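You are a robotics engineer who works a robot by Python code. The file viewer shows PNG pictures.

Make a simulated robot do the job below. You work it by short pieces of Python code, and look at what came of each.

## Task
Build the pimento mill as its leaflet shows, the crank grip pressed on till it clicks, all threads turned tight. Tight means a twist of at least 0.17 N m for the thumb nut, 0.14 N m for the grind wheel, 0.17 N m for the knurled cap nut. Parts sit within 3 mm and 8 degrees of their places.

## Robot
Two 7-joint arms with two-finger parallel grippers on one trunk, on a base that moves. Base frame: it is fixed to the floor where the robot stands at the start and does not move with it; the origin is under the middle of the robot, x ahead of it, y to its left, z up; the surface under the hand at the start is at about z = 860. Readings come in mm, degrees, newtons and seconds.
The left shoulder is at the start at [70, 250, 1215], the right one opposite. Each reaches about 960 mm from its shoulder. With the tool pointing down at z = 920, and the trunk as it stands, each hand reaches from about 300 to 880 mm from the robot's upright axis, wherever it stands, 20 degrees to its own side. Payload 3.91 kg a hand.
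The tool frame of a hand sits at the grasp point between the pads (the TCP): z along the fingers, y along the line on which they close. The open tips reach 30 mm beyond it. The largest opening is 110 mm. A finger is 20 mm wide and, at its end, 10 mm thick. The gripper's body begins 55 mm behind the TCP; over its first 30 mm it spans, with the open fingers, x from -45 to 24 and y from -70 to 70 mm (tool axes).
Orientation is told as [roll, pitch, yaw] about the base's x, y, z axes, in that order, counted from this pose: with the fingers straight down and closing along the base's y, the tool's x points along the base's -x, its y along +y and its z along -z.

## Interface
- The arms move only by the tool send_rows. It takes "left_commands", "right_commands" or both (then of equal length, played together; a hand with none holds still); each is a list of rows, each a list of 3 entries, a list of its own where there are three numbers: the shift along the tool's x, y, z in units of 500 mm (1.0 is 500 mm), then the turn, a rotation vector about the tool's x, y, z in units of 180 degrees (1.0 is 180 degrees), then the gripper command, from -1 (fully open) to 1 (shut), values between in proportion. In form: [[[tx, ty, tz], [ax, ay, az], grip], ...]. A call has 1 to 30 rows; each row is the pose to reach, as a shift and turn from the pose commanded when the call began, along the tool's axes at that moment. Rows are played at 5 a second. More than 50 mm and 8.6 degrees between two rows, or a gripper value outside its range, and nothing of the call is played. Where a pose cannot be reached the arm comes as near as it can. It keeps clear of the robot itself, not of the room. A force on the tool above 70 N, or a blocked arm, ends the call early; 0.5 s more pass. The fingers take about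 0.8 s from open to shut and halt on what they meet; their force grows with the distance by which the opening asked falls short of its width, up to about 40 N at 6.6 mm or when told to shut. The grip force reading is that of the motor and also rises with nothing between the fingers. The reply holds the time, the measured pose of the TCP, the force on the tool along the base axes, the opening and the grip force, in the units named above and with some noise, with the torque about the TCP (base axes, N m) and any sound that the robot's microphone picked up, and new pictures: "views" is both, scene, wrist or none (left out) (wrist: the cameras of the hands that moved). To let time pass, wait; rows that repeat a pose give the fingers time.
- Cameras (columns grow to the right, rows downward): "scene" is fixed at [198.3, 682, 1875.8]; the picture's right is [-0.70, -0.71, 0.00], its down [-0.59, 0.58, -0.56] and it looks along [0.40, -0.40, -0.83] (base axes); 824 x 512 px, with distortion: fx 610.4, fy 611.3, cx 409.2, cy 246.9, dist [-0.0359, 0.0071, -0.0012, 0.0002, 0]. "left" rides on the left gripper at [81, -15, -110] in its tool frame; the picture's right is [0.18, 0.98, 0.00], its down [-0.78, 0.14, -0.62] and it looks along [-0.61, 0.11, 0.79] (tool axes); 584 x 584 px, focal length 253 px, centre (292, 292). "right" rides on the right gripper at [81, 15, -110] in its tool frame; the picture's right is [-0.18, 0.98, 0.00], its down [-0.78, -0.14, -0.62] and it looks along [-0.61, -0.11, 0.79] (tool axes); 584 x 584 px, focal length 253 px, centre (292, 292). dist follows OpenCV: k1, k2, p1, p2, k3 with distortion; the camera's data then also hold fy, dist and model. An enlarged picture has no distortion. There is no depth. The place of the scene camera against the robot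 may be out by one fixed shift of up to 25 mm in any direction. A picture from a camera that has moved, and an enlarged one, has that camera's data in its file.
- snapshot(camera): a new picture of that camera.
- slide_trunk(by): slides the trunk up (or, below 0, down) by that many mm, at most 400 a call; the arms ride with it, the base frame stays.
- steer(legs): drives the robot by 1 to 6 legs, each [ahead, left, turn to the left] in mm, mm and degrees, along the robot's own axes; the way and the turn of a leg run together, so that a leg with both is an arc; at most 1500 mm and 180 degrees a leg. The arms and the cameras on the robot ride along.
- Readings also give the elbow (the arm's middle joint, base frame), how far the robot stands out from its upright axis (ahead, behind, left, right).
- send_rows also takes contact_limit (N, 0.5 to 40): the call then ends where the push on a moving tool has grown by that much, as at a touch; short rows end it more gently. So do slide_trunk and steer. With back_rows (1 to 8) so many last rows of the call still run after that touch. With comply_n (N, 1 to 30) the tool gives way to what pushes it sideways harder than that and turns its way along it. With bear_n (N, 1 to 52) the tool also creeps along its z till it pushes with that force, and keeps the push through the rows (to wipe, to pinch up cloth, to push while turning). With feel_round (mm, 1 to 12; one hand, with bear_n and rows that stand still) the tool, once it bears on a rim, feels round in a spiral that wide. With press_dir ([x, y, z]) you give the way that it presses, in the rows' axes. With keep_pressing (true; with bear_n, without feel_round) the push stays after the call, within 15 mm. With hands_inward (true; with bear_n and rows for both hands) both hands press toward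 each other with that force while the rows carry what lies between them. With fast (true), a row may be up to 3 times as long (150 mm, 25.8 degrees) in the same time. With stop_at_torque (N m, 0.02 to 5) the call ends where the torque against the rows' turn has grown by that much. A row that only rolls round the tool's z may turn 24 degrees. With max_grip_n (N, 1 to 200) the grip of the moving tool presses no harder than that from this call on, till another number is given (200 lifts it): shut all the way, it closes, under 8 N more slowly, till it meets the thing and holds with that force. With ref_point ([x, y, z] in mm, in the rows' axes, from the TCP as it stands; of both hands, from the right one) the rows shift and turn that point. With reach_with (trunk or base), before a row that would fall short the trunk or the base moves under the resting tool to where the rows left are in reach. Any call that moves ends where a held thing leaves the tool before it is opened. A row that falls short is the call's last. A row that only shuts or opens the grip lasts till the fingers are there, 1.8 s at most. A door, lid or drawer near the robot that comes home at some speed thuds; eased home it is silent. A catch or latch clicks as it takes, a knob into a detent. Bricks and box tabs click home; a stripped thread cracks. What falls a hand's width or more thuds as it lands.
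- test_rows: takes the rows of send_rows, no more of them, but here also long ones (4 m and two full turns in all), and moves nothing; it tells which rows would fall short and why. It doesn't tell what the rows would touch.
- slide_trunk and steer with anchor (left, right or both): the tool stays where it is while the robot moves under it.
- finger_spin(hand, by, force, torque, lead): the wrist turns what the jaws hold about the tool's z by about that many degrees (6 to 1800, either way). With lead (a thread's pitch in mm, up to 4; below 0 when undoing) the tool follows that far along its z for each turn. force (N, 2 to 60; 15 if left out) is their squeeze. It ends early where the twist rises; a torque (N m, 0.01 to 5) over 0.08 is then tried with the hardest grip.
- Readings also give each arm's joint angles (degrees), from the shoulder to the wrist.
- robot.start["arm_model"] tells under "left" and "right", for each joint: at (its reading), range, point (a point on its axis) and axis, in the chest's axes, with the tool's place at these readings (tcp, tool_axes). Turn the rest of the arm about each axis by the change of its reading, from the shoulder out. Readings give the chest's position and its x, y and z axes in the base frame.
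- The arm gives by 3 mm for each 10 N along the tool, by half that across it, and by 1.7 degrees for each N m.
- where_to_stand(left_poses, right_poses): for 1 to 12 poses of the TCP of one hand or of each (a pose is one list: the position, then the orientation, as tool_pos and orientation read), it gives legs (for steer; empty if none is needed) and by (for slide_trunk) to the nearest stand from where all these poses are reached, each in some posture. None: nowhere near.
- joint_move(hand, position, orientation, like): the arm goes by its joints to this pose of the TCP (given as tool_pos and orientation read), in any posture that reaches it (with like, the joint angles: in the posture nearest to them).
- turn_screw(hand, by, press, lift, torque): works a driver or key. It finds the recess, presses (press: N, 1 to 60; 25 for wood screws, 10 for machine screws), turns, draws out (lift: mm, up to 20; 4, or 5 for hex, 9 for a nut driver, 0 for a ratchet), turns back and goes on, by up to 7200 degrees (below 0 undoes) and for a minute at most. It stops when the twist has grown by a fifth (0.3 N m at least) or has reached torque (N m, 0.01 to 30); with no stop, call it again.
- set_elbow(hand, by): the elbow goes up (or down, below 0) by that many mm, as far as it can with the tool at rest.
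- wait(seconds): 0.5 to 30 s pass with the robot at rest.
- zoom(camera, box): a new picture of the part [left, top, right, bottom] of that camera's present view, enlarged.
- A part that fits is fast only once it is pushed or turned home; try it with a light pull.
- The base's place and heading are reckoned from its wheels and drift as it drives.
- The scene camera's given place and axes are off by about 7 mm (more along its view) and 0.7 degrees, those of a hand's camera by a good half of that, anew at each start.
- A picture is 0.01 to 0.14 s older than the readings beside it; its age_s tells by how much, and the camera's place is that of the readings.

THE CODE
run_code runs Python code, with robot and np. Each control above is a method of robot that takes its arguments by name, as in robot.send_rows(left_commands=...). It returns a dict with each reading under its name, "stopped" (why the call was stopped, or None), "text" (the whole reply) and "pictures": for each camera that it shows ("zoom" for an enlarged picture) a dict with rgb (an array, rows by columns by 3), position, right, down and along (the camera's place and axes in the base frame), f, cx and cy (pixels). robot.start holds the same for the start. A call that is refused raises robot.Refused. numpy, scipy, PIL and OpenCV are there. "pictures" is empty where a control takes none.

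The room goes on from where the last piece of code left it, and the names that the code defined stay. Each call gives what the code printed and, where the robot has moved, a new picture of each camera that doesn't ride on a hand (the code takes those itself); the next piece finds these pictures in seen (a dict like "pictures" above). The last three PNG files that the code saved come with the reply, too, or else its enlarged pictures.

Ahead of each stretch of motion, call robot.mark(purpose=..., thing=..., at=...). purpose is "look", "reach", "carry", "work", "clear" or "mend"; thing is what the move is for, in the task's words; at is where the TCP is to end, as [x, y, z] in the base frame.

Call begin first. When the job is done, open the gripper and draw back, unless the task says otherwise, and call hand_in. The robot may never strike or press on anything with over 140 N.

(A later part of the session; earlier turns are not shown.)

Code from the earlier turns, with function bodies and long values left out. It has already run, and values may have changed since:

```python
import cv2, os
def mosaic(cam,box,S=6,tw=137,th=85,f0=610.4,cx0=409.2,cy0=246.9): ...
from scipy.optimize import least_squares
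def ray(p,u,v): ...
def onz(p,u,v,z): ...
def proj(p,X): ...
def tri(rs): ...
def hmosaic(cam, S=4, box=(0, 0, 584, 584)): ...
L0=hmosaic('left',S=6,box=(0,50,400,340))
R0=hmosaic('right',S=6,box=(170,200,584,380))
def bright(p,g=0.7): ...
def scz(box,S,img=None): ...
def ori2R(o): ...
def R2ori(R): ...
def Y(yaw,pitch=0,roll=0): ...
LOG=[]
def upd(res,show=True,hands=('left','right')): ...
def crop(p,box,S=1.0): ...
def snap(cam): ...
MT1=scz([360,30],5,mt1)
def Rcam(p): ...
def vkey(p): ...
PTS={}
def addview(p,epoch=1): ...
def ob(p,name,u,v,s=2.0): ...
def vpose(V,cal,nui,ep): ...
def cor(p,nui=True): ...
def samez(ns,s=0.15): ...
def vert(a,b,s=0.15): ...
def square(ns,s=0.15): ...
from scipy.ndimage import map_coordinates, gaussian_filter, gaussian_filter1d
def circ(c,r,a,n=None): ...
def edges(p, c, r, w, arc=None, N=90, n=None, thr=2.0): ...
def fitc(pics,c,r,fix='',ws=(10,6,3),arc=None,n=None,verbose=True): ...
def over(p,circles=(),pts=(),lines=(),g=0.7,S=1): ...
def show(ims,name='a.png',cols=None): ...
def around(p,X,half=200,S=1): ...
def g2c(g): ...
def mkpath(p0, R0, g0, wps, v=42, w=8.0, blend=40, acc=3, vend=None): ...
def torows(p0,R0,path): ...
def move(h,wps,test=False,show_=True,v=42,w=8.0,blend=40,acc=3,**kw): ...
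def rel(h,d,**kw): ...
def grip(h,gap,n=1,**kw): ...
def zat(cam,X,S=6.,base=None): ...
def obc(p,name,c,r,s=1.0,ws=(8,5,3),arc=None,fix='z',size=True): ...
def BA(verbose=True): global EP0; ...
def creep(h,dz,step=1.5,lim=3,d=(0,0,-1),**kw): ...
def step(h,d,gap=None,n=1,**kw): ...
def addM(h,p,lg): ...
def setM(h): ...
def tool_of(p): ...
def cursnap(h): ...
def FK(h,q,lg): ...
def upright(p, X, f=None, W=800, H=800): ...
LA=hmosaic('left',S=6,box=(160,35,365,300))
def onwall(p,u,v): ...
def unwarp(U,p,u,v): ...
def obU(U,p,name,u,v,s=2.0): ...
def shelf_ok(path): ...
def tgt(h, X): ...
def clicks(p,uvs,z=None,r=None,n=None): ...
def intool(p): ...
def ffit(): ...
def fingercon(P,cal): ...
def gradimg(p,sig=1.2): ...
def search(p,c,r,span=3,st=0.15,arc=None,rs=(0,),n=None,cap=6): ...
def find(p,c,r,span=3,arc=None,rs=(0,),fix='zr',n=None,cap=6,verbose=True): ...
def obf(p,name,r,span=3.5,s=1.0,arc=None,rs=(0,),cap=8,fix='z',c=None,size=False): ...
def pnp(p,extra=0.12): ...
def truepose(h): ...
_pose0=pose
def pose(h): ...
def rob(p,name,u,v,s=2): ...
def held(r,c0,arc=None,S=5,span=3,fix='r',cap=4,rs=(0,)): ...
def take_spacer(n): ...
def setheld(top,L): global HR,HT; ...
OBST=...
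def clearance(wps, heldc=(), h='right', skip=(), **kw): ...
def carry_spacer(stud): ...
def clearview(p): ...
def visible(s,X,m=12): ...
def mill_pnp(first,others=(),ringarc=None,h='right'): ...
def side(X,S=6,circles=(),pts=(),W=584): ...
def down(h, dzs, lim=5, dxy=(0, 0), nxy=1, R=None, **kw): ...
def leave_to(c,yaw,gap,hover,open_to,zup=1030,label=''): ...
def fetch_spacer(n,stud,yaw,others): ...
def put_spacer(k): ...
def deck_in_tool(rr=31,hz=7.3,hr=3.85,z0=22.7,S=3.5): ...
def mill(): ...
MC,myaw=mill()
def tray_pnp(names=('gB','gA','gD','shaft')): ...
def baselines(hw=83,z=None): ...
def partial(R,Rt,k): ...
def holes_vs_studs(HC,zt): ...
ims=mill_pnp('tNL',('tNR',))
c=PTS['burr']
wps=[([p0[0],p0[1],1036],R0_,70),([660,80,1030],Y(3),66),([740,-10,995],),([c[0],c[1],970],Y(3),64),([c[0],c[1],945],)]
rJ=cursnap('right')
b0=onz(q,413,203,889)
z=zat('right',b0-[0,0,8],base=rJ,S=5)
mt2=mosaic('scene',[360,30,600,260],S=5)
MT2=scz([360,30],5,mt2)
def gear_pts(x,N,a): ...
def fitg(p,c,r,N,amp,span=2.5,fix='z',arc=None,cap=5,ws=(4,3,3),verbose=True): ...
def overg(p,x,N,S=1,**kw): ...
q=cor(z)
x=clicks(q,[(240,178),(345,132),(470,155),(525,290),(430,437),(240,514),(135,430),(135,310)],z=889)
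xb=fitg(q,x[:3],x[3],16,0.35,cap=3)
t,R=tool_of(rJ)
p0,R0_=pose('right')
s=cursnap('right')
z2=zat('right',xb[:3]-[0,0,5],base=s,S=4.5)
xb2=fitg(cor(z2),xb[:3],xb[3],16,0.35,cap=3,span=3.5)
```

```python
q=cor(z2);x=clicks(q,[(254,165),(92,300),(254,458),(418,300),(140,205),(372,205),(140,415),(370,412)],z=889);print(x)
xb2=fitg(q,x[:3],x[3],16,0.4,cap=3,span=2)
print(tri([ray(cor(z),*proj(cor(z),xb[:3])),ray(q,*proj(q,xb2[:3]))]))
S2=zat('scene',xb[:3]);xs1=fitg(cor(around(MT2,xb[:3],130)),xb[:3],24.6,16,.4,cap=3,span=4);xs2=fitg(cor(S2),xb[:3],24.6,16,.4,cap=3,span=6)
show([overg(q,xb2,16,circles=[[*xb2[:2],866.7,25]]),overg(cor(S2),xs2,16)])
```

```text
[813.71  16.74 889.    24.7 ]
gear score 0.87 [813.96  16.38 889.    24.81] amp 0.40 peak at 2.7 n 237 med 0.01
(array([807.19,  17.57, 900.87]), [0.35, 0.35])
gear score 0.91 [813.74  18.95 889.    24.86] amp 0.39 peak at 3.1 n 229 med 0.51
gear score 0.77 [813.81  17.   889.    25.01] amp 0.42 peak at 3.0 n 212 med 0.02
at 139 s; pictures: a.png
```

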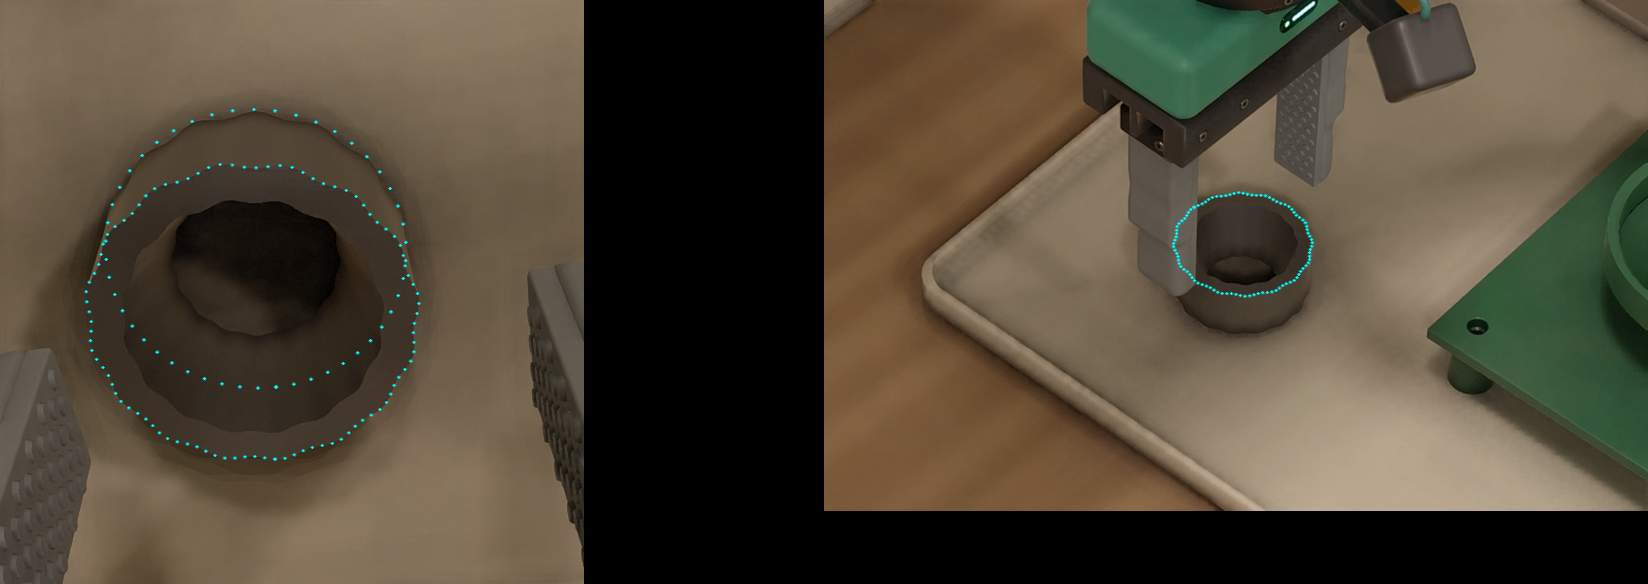

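```python
s2=snap('right');z3=zat('right',xb2[:3],base=s2,S=4.5);xb3=fitg(cor(z3),xb2[:3],24.8,16,0.4,cap=3,span=2)
assert np.linalg.norm(xb3[:2]-xb2[:2])<0.5
t,R=tool_of(s2);p0,R0_=pose('right');d=xb3[:3]-t
move('right',[(p0+[d[0],d[1],-10],R0_,62),(p0+[d[0],d[1],d[2]+19],R0_,60)],v=14,blend=6,acc=2)
grip('right',40)
def heldg(r,N,amp,c0,S=5,span=3,cap=3,arc=None):
    s=cursnap('right');t,R=tool_of(s);z=zat('right',t+R@np.array(c0,float),S=S,base=s);q=intool(z)
    return fitg(q,c0,r,N,amp,span=span,fix='r',cap=cap,arc=arc),q
bT,q=heldg(24.85,16,0.4,[0,0,19],S=4);show([overg(q,bT,16),side(xb2[:3])]);print(pose('right')[0])
```

```text
gear score 0.90 [813.96  16.38 889.    24.81] amp 0.40 peak at 2.8 n 237 med 0.03
t 140.2 stopped: None
  right [813.1, 17.2, 906.1] [0.0, 0.1, 2.9] F [0.0, -0.4, 0.0] T [-0.02, -0.01, 0.01] gap 60.3 gf 0.1 elb [566.7, -261.5, 1144.1] q [  74.   38.  -83.   73. -101.   84. -131.]
  >> right joints allow a turn about the tool's z of: [310.0, -40.0]
t 140.7 stopped: None
  right [813.2, 15.9, 906.4] [0.0, 0.1, 3.0] F [2.0, 1.2, -0.4] T [-0.02, -0.02, 0.02] gap 50.6 gf 39.8 elb [566.7, -261.5, 1144.1] q [  74.   38.  -83.   73. -101.   84. -131.]
  >> right joints allow a turn about the tool's z of: [310.0, -40.0]
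gear score 0.92 [-0.14  0.14 19.58 24.85] amp 0.40 peak at 0.3 n 239 med 0.02
[813.86  15.69 909.2 ]
at 141 s; pictures: scene, a.png
```

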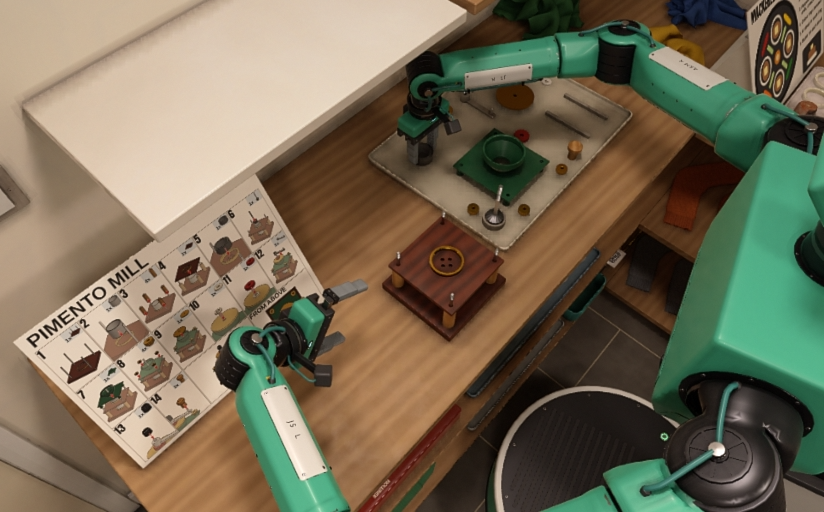

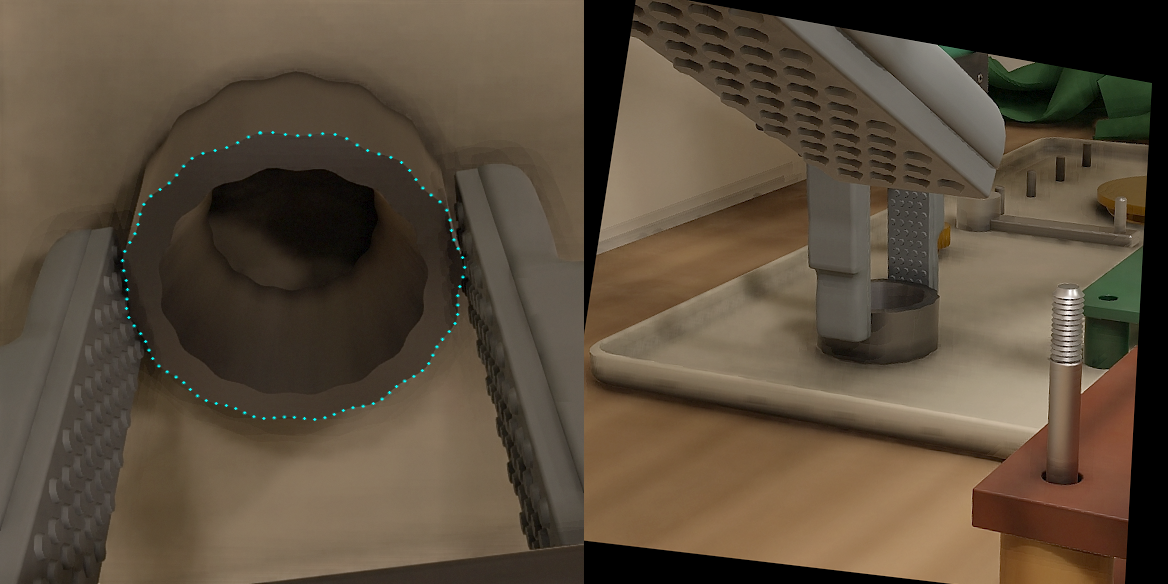

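```python
setheld(bT,22.3);c=PTS['dringB'];p0,R0_=pose('right')
T=c+[0,0,16]-HR@HT
robot.mark(purpose='carry',thing="the ring burr, into the deck's ring",at=[554,219,992])
wps=[(p0+[0,0,70],HR),([690,140,1046],),([610,205,1052],),(T+[0,0,30],),(T,)]
assert clearance(wps,[(HT,25)],blend=35)>8
move('right',wps,blend=35)
ims=mill_pnp('tNL',('tNR',));t,R=truepose('right');bT,q=heldg(24.85,16,0.4,bT[:3],S=4,span=1.5)
s=cursnap('right');z=zat('right',c,base=s,S=4.5);x=find(cor(z),c,31,span=2,arc=[(-70,70)]);print('ring',x,'tip',t+R@HT)
show(ims+[over(cor(z),[x]),side(c+[0,0,10],S=5)])
```

```text
held tip [-0.2   0.15 41.88] [-0.03  0.15  2.96]
clear: {'tFR': 21} shelf []
t 144.3 stopped: None
  right [554.2, 220.6, 1012.9] [0.0, 0.2, 3.0] F [0.0, 0.2, -0.7] T [0.01, 0.02, -0.04] gap 50.6 gf 40.2 elb [589.7, -150.7, 1169.2] q [ 80.  22. -83. 106. -98.  96. -83.]
  >> right joints allow a turn about the tool's z of: [260.0, -80.0]
score 1.00 circle [488.3  277.69 987.22   2.  ] n 89 inl 89 med 0.1
pnp shift [ 0.78 -0.79 -0.2 ] [-0.01 -0.01 -0.  ] res mm [-0.01  0.01]
score 0.88 circle [495.78 152.74 987.15   2.  ] n 89 inl 88 med 0.22
pnp shift [ 0.94 -0.65 -0.5 ] [-0.01  0.03 -0.06] res mm [-0.03 -0.08  0.02  0.09]
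gear score 0.99 [-0.06  0.15 19.47 24.85] amp 0.40 peak at 0.3 n 239 med 0.01
score 0.96 circle [554.41 218.73 957.64  31.  ] n 35 inl 35 med 0.13
ring [554.41 218.73 957.64  31.  ] tip [554.21 219.22 972.27]
at 144 s; pictures: scene, a.png
```

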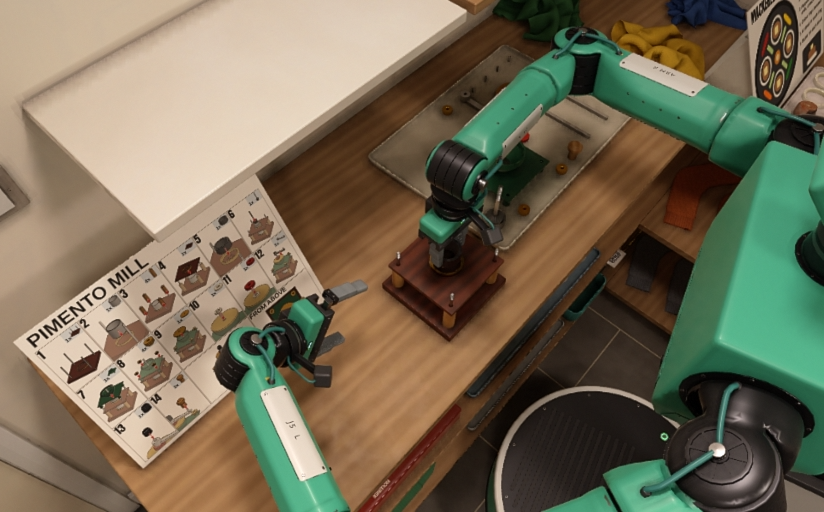

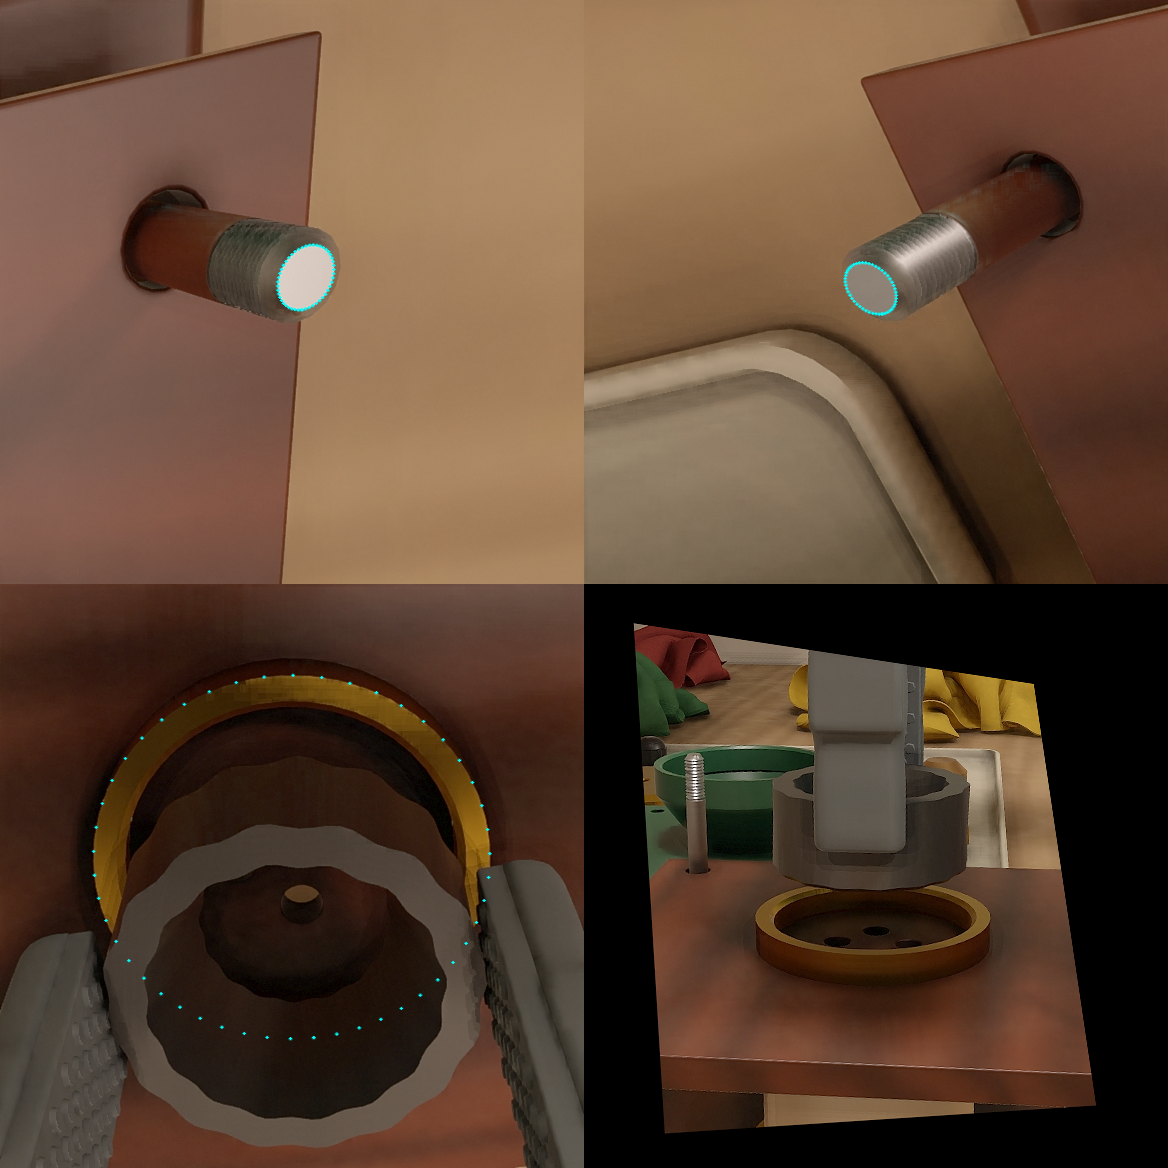

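```python
res=down('right',[(12,4),(27,2)],lim=4,dxy=(0.1,-0.4))
ims=mill_pnp('tNL',('tNR',));t,R=truepose('right');bT,q=heldg(24.85,16,0.4,bT[:3],S=4,span=1.5);print('burr top',t+R@bT[:3]);PTS['burrB']=t+R@bT[:3]
show([overg(q,bT,16),side(c+[0,0,5],S=5)],'b.png')
assert PTS['burrB'][2]<974
robot.mark(purpose='clear',thing='the ring burr',at=[554,219,1040]);grip('right',62)
p0,R0_=pose('right');c=PTS['shaft']
robot.mark(purpose='reach',thing='the shaft with the cone burr (leaflet step 6)',at=[588,34,965])
wps=[([p0[0],p0[1],1040],R0_,56),([c[0],c[1],1046],Y(3),26),([c[0],c[1],1024],)]
assert clearance(wps,blend=25)>5
move('right',wps,blend=25,v=32);s=cursnap('right')
ims=tray_pnp(('shaft','gB'));z=zat('right',c-[0,0,85],base=s,S=5)
show([s,z]+ims)
```

```text
t 146.9 stopped: stopped in row 11 (right hand): the force on the tool changed by as much as was asked; the commanded pose now lies on the row's line, as far along as the tool got
  right [554.7, 219.0, 990.9] [-0.2, 0.3, 2.8] F [-0.1, -1.3, 0.0] T [0.03, 0.03, -0.01] gap 50.6 gf 40.1 elb [588.5, -150.4, 1158.3] q [  79.   22.  -84.  105. -100.   94.  -84.]
  >> right joints allow a turn about the tool's z of: [260.0, -80.0]
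  >> stopped in row 11 (right hand): the force on the tool changed by as much as was asked; the commanded pose now lies on the row's line, as far along as the tool got
score 0.99 circle [489.35 277.59 987.22   2.  ] n 89 inl 89 med 0.14
pnp shift [-0.22 -0.63 -0.3 ] [ 0. -0. -0.] res mm [-0.01 -0.  ]
score 0.78 circle [496.11 152.42 987.15   1.99] n 89 inl 89 med 0.15
pnp shift [-0.16 -0.4  -0.84] [ 0. -0. -0.] res mm [-0.01 -0.    0.01 -0.  ]
gear score 0.98 [-0.04  0.16 19.42 24.85] amp 0.40 peak at 0.3 n 239 med 0.03
burr top [555.04 218.49 973.04]
t 147.8 stopped: None
  right [554.6, 218.9, 991.3] [-0.1, 0.1, 3.0] F [0.3, 0.0, -0.4] T [0.03, -0.02, 0.03] gap 62.4 gf 0.0 elb [588.4, -149.9, 1160.9] q [  79.   22.  -84.  105. -100.   94.  -84.]
  >> right joints allow a turn about the tool's z of: [260.0, -80.0]
clear: {'shaft': 14, 'tFR': 43} shelf []
t 151.1 stopped: None
  right [586.9, 36.2, 1021.4] [0.3, 0.0, 2.9] F [0.9, -0.1, -0.9] T [-0.01, 0.0, 0.01] gap 26.2 gf 0.2 elb [542.6, -331.6, 1178.5] q [ 78.  49. -79. 120. -96.  95. -97.]
  >> right joints allow a turn about the tool's z of: [270.0, -70.0]
score 0.63 circle [588.74  34.14 981.23   3.  ] n 84 inl 73 med 0.16
pnp shift [-0.62  0.67 -0.4 ] [0.01 0.01 0.  ] res mm [ 0.01 -0.02]
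score 0.95 circle [600.71 -21.21 893.37   3.85] n 89 inl 81 med 0.23
pnp shift [-0.64  0.65 -0.28] [-0.02 -0.01 -0.02] res mm [ 0.08 -0.13 -0.11  0.2 ]
at 151 s; pictures: scene, b.png, a.png
```

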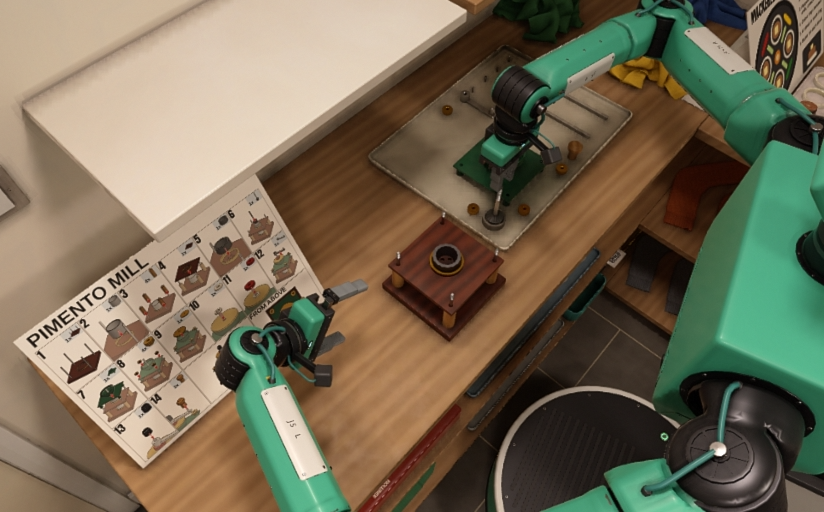

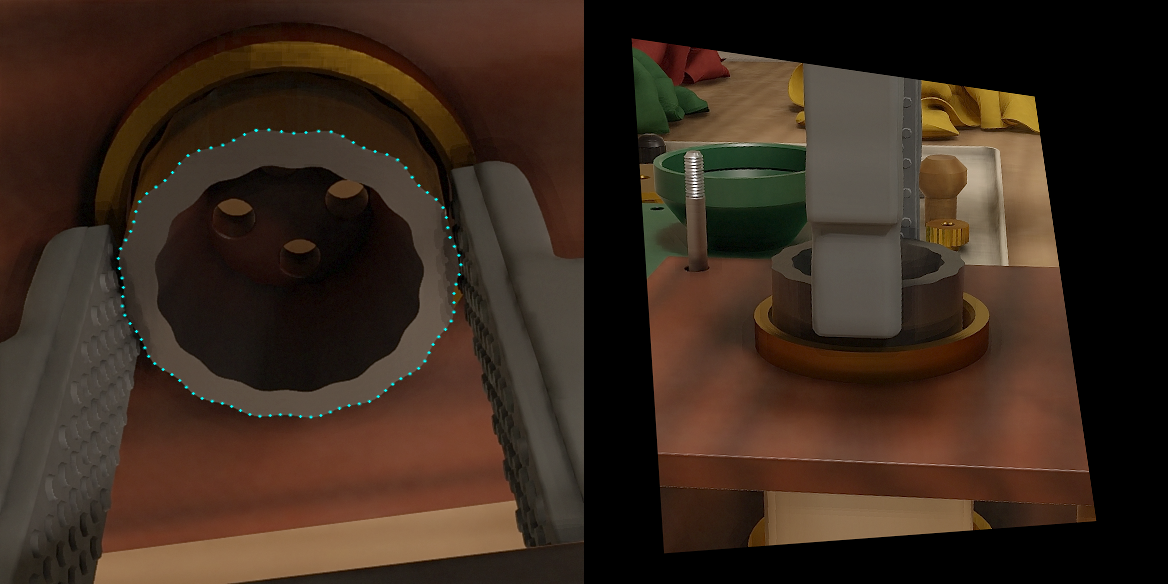

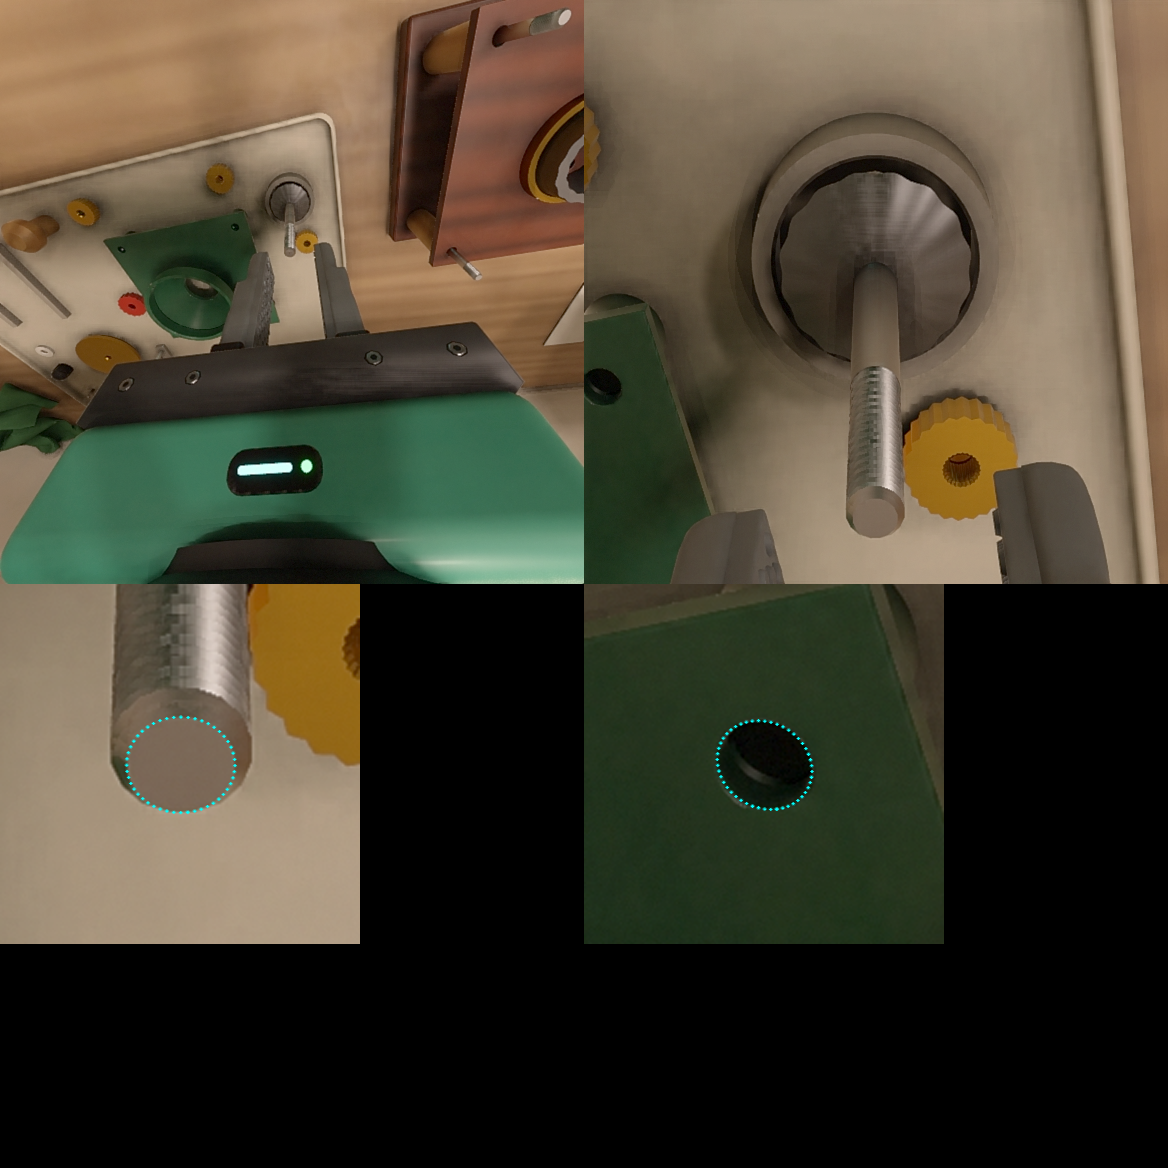

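```python
c=PTS['shaft'];t,R=truepose('right');print(t)
xc=fitg(cor(z),[c[0],c[1],887],19,16,0.4,span=2.5,cap=4);print('cone',xc)
move('right',[([c[0]+0.2,c[1]+0.2,990],Y(3),22),([c[0]+0.2,c[1]+0.2,970],Y(3),20)],v=18,acc=2)
grip('right',0)
sT,q=held(3.0,[0,0,-11],S=6,span=3,fix='z',cap=10)
t,R=tool_of(cursnap('right'));print(t,pose('right')[0])
cT,q2=heldg(xc[3],16,0.4,[0,0,970-887],S=5,arc=[(-120,120)],cap=4)
show([over(q,[sT]),overg(q2,cT,16),side(c-[0,0,50],S=5)])
```

```text
[ 586.92   36.79 1023.28]
gear score 0.86 [587.5   34.84 887.    18.28] amp 0.28 peak at 5.0 n 233 med 0.51
cone [587.5   34.84 887.    18.28   0.05   0.27]
t 152.6 stopped: None
  right [587.2, 34.4, 966.8] [-0.2, 0.2, 2.9] F [-0.7, 0.5, 0.7] T [0.04, 0.03, 0.0] gap 20.4 gf 0.1 elb [534.3, -336.8, 1155.7] q [  74.   49.  -82.  119. -101.   91.  -98.]
  >> right joints allow a turn about the tool's z of: [270.0, -70.0]
t 153.1 stopped: None
  right [587.4, 34.2, 967.0] [-0.2, 0.2, 2.9] F [0.3, 0.7, -0.6] T [0.03, 0.0, -0.01] gap 7.1 gf 40.1 elb [534.3, -336.8, 1155.7] q [  74.   49.  -82.  118. -101.   92.  -98.]
  >> right joints allow a turn about the tool's z of: [270.0, -70.0]
score 0.75 circle [  0.2   -0.07 -11.     2.96] n 89 inl 84 med 0.18
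[588.88  33.55 970.38] [588.4   33.56 969.83]
gear score 0.95 [ 0.07  0.04 84.79 18.28] amp 0.30 peak at -1.8 n 160 med 0.02
at 153 s; pictures: scene, a.png
```

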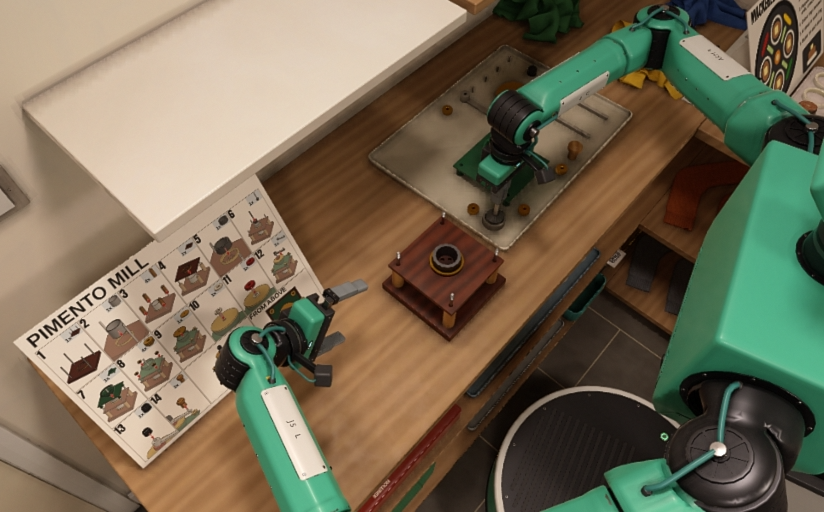

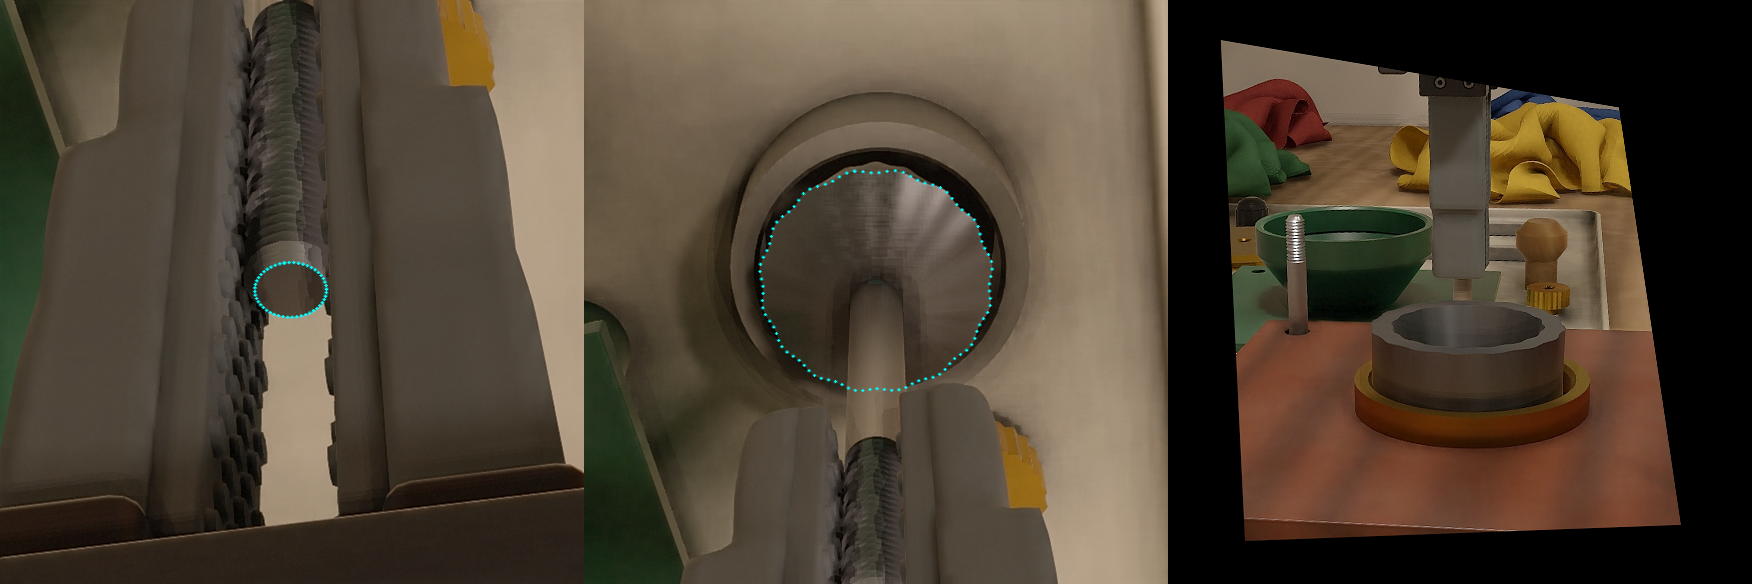

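```python
HR=_pose0('right')[1];HT=np.array([0.1,0.0,103.3]);OBST.pop('shaft');OBST['mill']=(*MC[:2],100,950);OBST['burr']=(*MC[:2],25,973)
p0,R0_=pose('right');c=PTS['burrB'];T=np.array([c[0]-.3,c[1],990])-HR@HT
robot.mark(purpose='carry',thing='the shaft, into the ring burr',at=[555,219,1053])
wps=[(p0+[0,0,126],HR),([560,160,1104],),(T+[0,0,10],),(T,)]
assert clearance(wps,[(HT,19)],blend=45)>8
move('right',wps,blend=45,v=34)
ims=mill_pnp('tNL',('tNR',));t,R=truepose('right');s=cursnap('right')
z=zat('right',c,base=s,S=6);xb=fitg(cor(z),[c[0],c[1],972],24.85,16,0.4,arc=[(-70,70)],cap=3,span=2)
cT,q2=heldg(18.28,16,0.3,cT[:3],S=6,arc=[(-120,120)],cap=4,span=1.5);print('tip',t+R@HT,t+R@cT[:3])
show(ims[:1]+[overg(cor(z),xb,16),overg(q2,cT,16),side(c+[0,0,25],S=5)])
```

```text
clear: {'hopplate': 18, 'tFR': 38, 'mill': 40, 'burr': 17} shelf []
t 156.6 stopped: None
  right [554.7, 219.9, 1091.1] [-0.2, 0.2, 2.9] F [0.9, -0.5, -1.7] T [-0.02, 0.0, -0.03] gap 7.1 gf 40.3 elb [595.0, -147.4, 1234.7] q [ 90.  22. -82. 105. -88.  98. -83.]
  >> right joints allow a turn about the tool's z of: [250.0, -80.0]
score 1.00 circle [489.23 277.73 987.22   2.04] n 89 inl 89 med 0.09
pnp shift [-0.13 -0.82 -0.18] [ 0.   -0.01 -0.01] res mm [-0.01 -0.  ]
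score 0.99 circle [496.15 151.92 987.15   2.01] n 89 inl 89 med 0.06
pnp shift [-0.   -0.44 -1.94] [ 0.   -0.01  0.  ] res mm [-0.05  0.01  0.05 -0.03]
gear score 0.99 [556.05 218.68 972.    25.25] amp 0.40 peak at 2.8 n 93 med 0.40
gear score 0.89 [-0.06 -0.08 85.01 18.28] amp 0.30 peak at -1.8 n 155 med 0.03
tip [554.38 219.45 990.04] [ 554.6   219.46 1008.34]
at 157 s; pictures: scene, a.png
```

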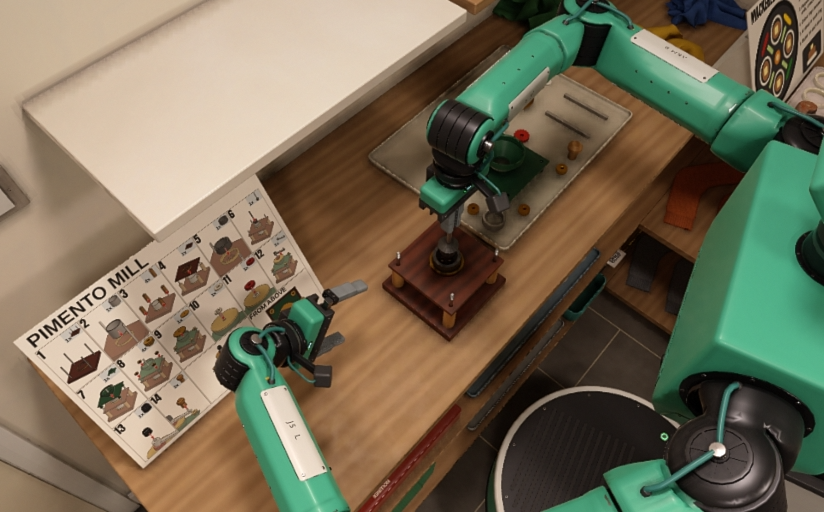

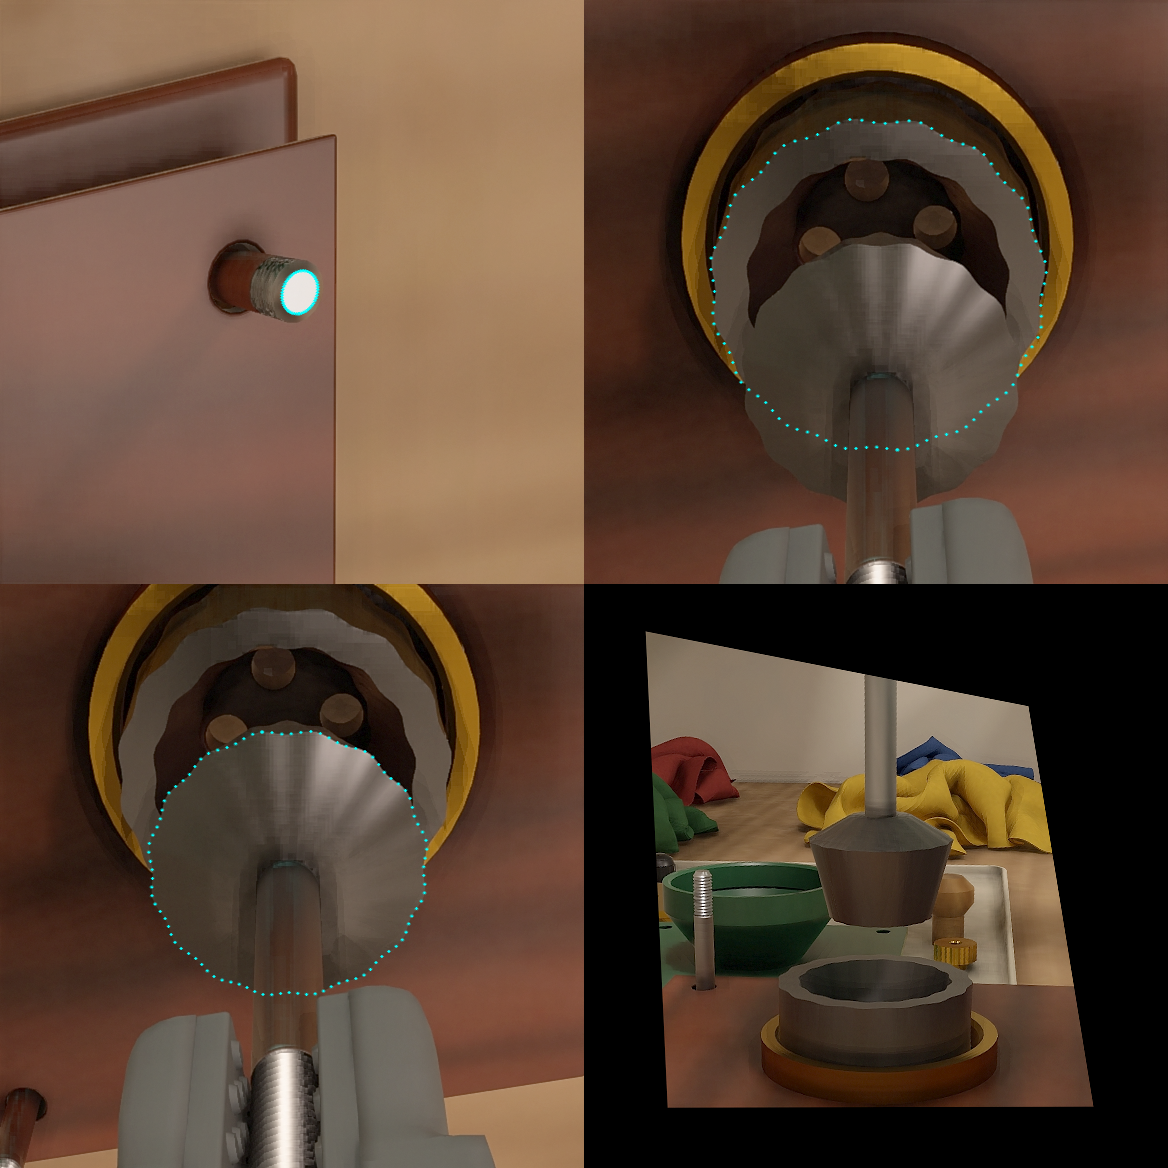

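```python
res=down('right',[(34,5),(45,2)],lim=4,dxy=(0.2,-0.7),nxy=2)
ims=mill_pnp('tNL',('tNR',));t,R=truepose('right');print('tip',t+R@HT,'top',t+R@sT[:3],R2ori(R))
s=cursnap('right');show([zat('right',c,base=s,S=5),side(c+[0,0,25],S=5)])
```

```text
t 159.7 stopped: stopped in row 13 (right hand): the force on the tool changed by as much as was asked; the commanded pose now lies on the row's line, as far along as the tool got
  right [554.3, 219.1, 1051.3] [-0.3, 0.2, 2.9] F [0.7, 0.6, -0.9] T [0.0, 0.01, 0.0] gap 7.1 gf 39.9 elb [595.6, -145.4, 1213.7] q [ 87.  22. -84. 105. -92.  95. -83.]
  >> right joints allow a turn about the tool's z of: [250.0, -80.0]
  >> stopped in row 13 (right hand): the force on the tool changed by as much as was asked; the commanded pose now lies on the row's line, as far along as the tool got
score 1.00 circle [488.91 277.9  987.22   2.02] n 89 inl 89 med 0.09
pnp shift [ 0.18 -0.97 -0.24] [-0.   -0.01 -0.01] res mm [-0.01  0.  ]
score 0.95 circle [495.97 152.4  987.15   2.  ] n 89 inl 89 med 0.08
pnp shift [ 0.31 -0.73 -1.07] [-0.    0.01 -0.03] res mm [-0.03 -0.04  0.03  0.04]
tip [555.19 217.64 950.62] top [ 555.46  218.15 1064.92] [-0.28  0.2   3.  ]
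at 160 s; pictures: scene, a.png
```

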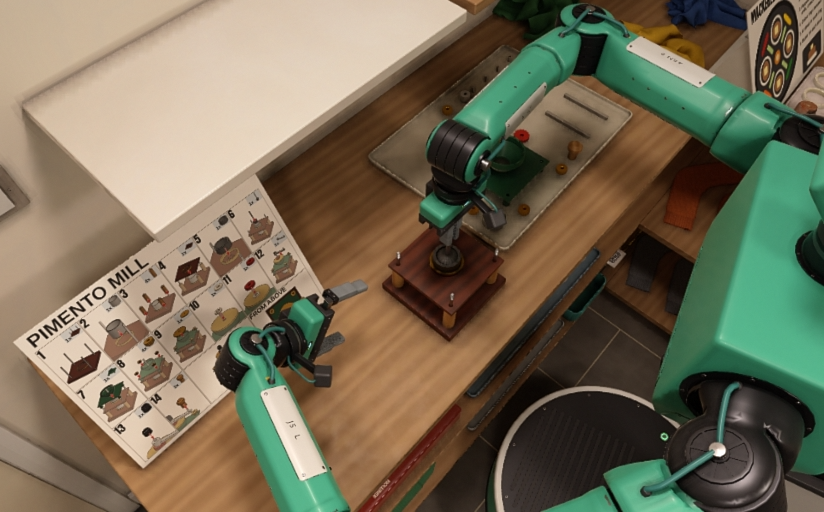

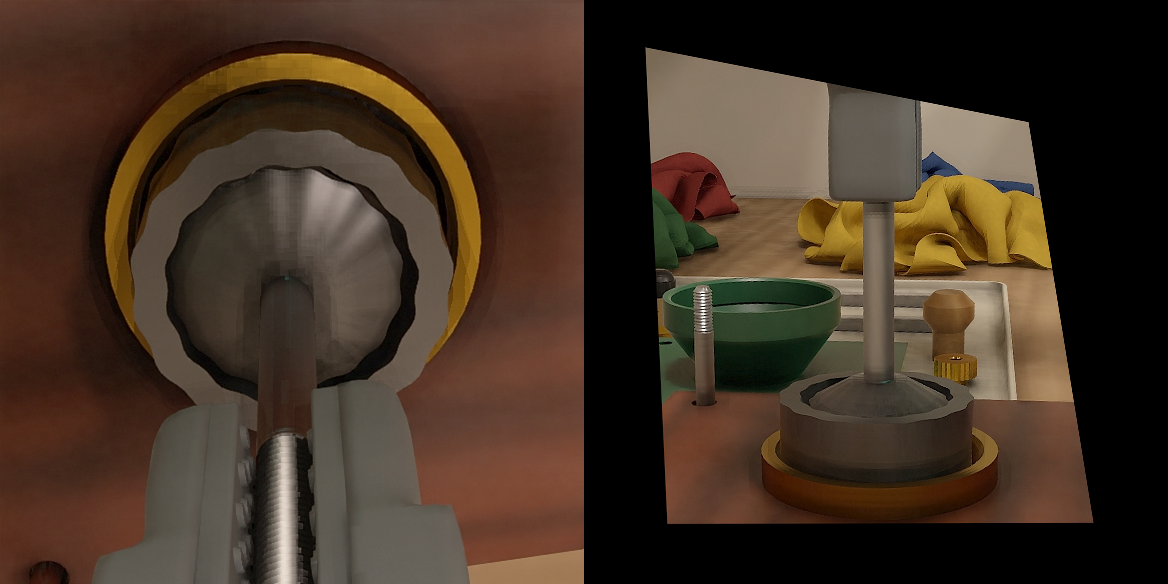

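```python
HOP=np.mean([PTS[k] for k in('gA','gB','gC','gD')],0);e=PTS['gC']-PTS['gA']+PTS['gD']-PTS['gB'];hyaw=np.degrees(np.arctan2(e[1],e[0]));print(HOP,hyaw)
ps=[around(cor(p),HOP+[0,0,35],h_) for p,h_ in((L0,290),(MT1,150),(LA,170),(R0,190))]
best=max(((np.mean([search(p,HOP+[0,0,dz],r,span=0.01,st=1)[2] for p in ps]),dz,r) for dz in np.arange(36,48,.5) for r in np.arange(44.5,48,.5)));print(best)
xh=fitc(ps,HOP+[0,0,best[1]],best[2],ws=(4,3));show([over(p,[xh,[*(xh[:3]-[0,0,11]),xh[3]]]) for p in ps],'b.png')
robot.mark(purpose='clear',thing='the shaft',at=[555,218,1112]);grip('right',24)
p0,R0_=pose('right');OBST['shaftB']=(555,218,4,1065)
robot.mark(purpose='reach',thing='the hopper plate, by its rim (leaflet step 7)',at=[round(HOP[0]),round(HOP[1]),950])
wps=[([p0[0],p0[1],1118],R0_,26),([600,60,1085],Y(4),80),([655,-60,1025],Y(hyaw),106),([HOP[0],HOP[1],1002],Y(hyaw),106),([HOP[0],HOP[1],985],)]
clearance(wps,blend=22)
```

```text
[667.51 -78.65 893.36] 4.324305259187124
(np.float64(0.8015245704479852), np.float64(42.0), np.float64(45.0))
circle [667.69 -78.75 935.32  44.95] n 335 inl 295 med 0.31
t 160.2 stopped: None
  right [555.5, 218.2, 1052.4] [-0.3, 0.2, 2.9] F [-0.7, 0.4, -0.6] T [0.0, -0.01, 0.01] gap 24.1 gf 0.0 elb [595.6, -145.4, 1213.7] q [ 87.  22. -84. 106. -91.  95. -83.]
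  >> right joints allow a turn about the tool's z of: [250.0, -80.0]
clear: {'hopper': 20, 'shaftB': 2} shelf []
at 160 s; pictures: scene, b.png
```

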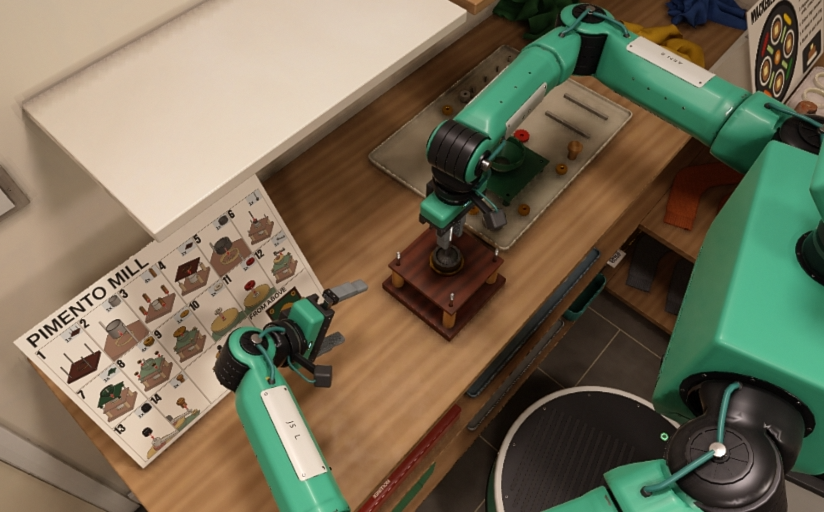

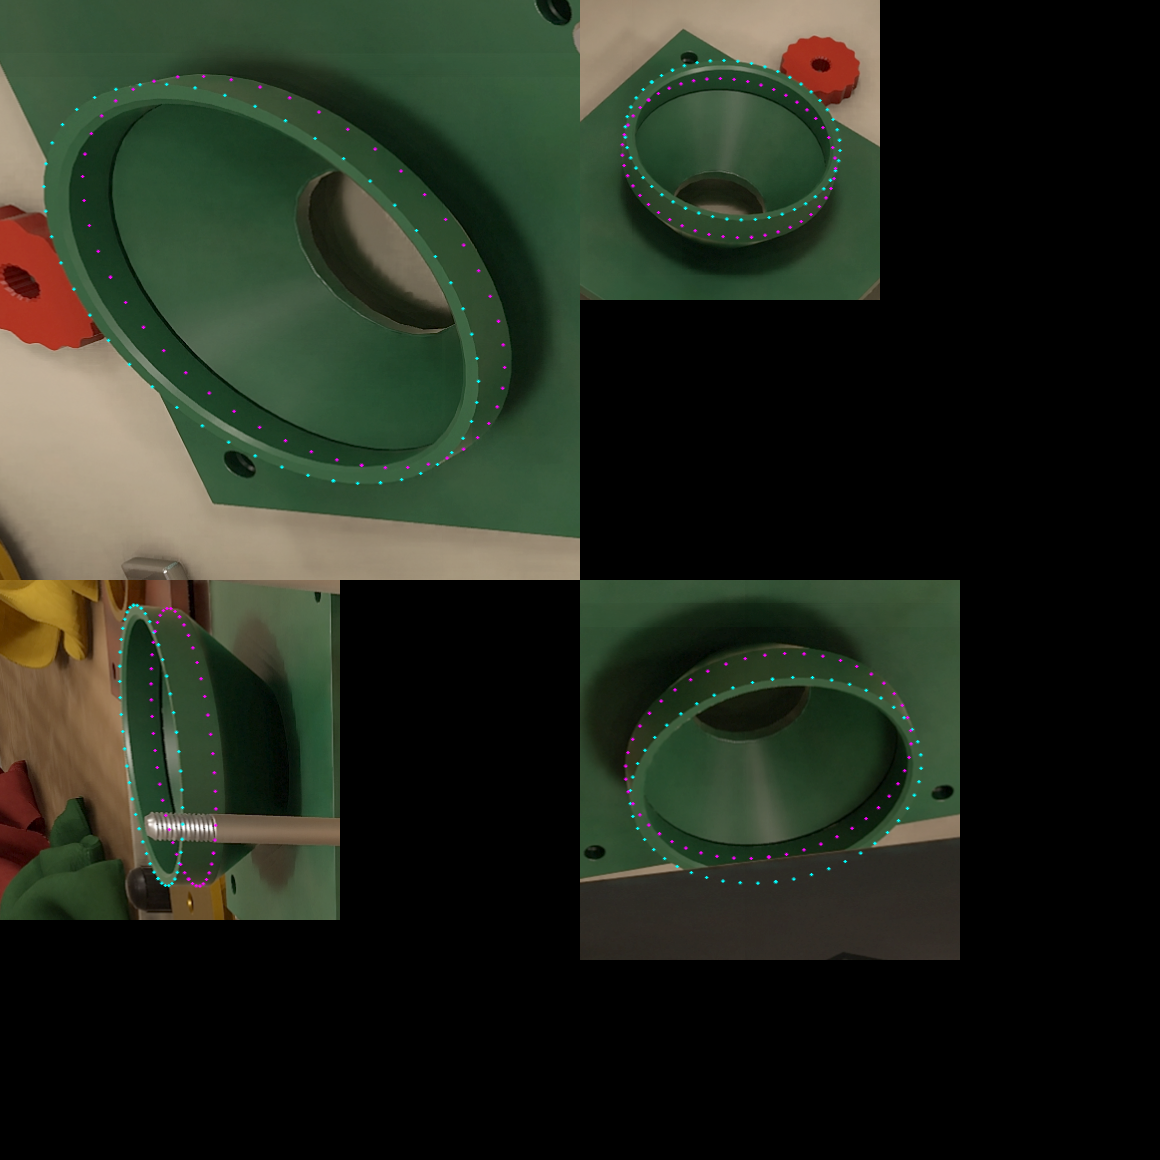

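```python
move('right',wps,blend=22,v=38);s=cursnap('right');PTS['hrim']=xh[:3].copy()
ims=tray_pnp(('gB','gA'));z=zat('right',xh[:3],base=s,S=3);x=find(cor(z),xh[:3],45,span=3,fix='r',cap=3);print(truepose('right')[0])
show([s,over(cor(z),[x])]+ims)
```

```text
t 164.2 stopped: None
  right [666.6, -77.2, 982.2] [0.2, 0.0, 4.5] F [0.3, -0.7, -0.2] T [0.0, -0.02, 0.0] gap 106.3 gf 0.0 elb [487.4, -404.9, 1190.8] q [  77.   62.  -83.  110.  -97.   88. -120.]
  >> right joints allow a turn about the tool's z of: [290.0, -50.0]
score 1.00 circle [600.51 -22.57 893.37   4.17] n 89 inl 85 med 0.14
pnp shift [0.49 0.91 0.25] [-0.01  0.01  0.01] res mm [0.02 0.01]
score 0.96 circle [ 610.22 -144.55  893.37    3.88] n 89 inl 81 med 0.32
pnp shift [0.47 0.72 1.05] [-0.01  0.01 -0.01] res mm [ 0.04 -0.03 -0.02  0.05]
score 0.95 circle [667.71 -78.65 934.76  45.  ] n 87 inl 83 med 0.13
[667.71 -76.91 983.85]
at 164 s; pictures: scene, a.png
```

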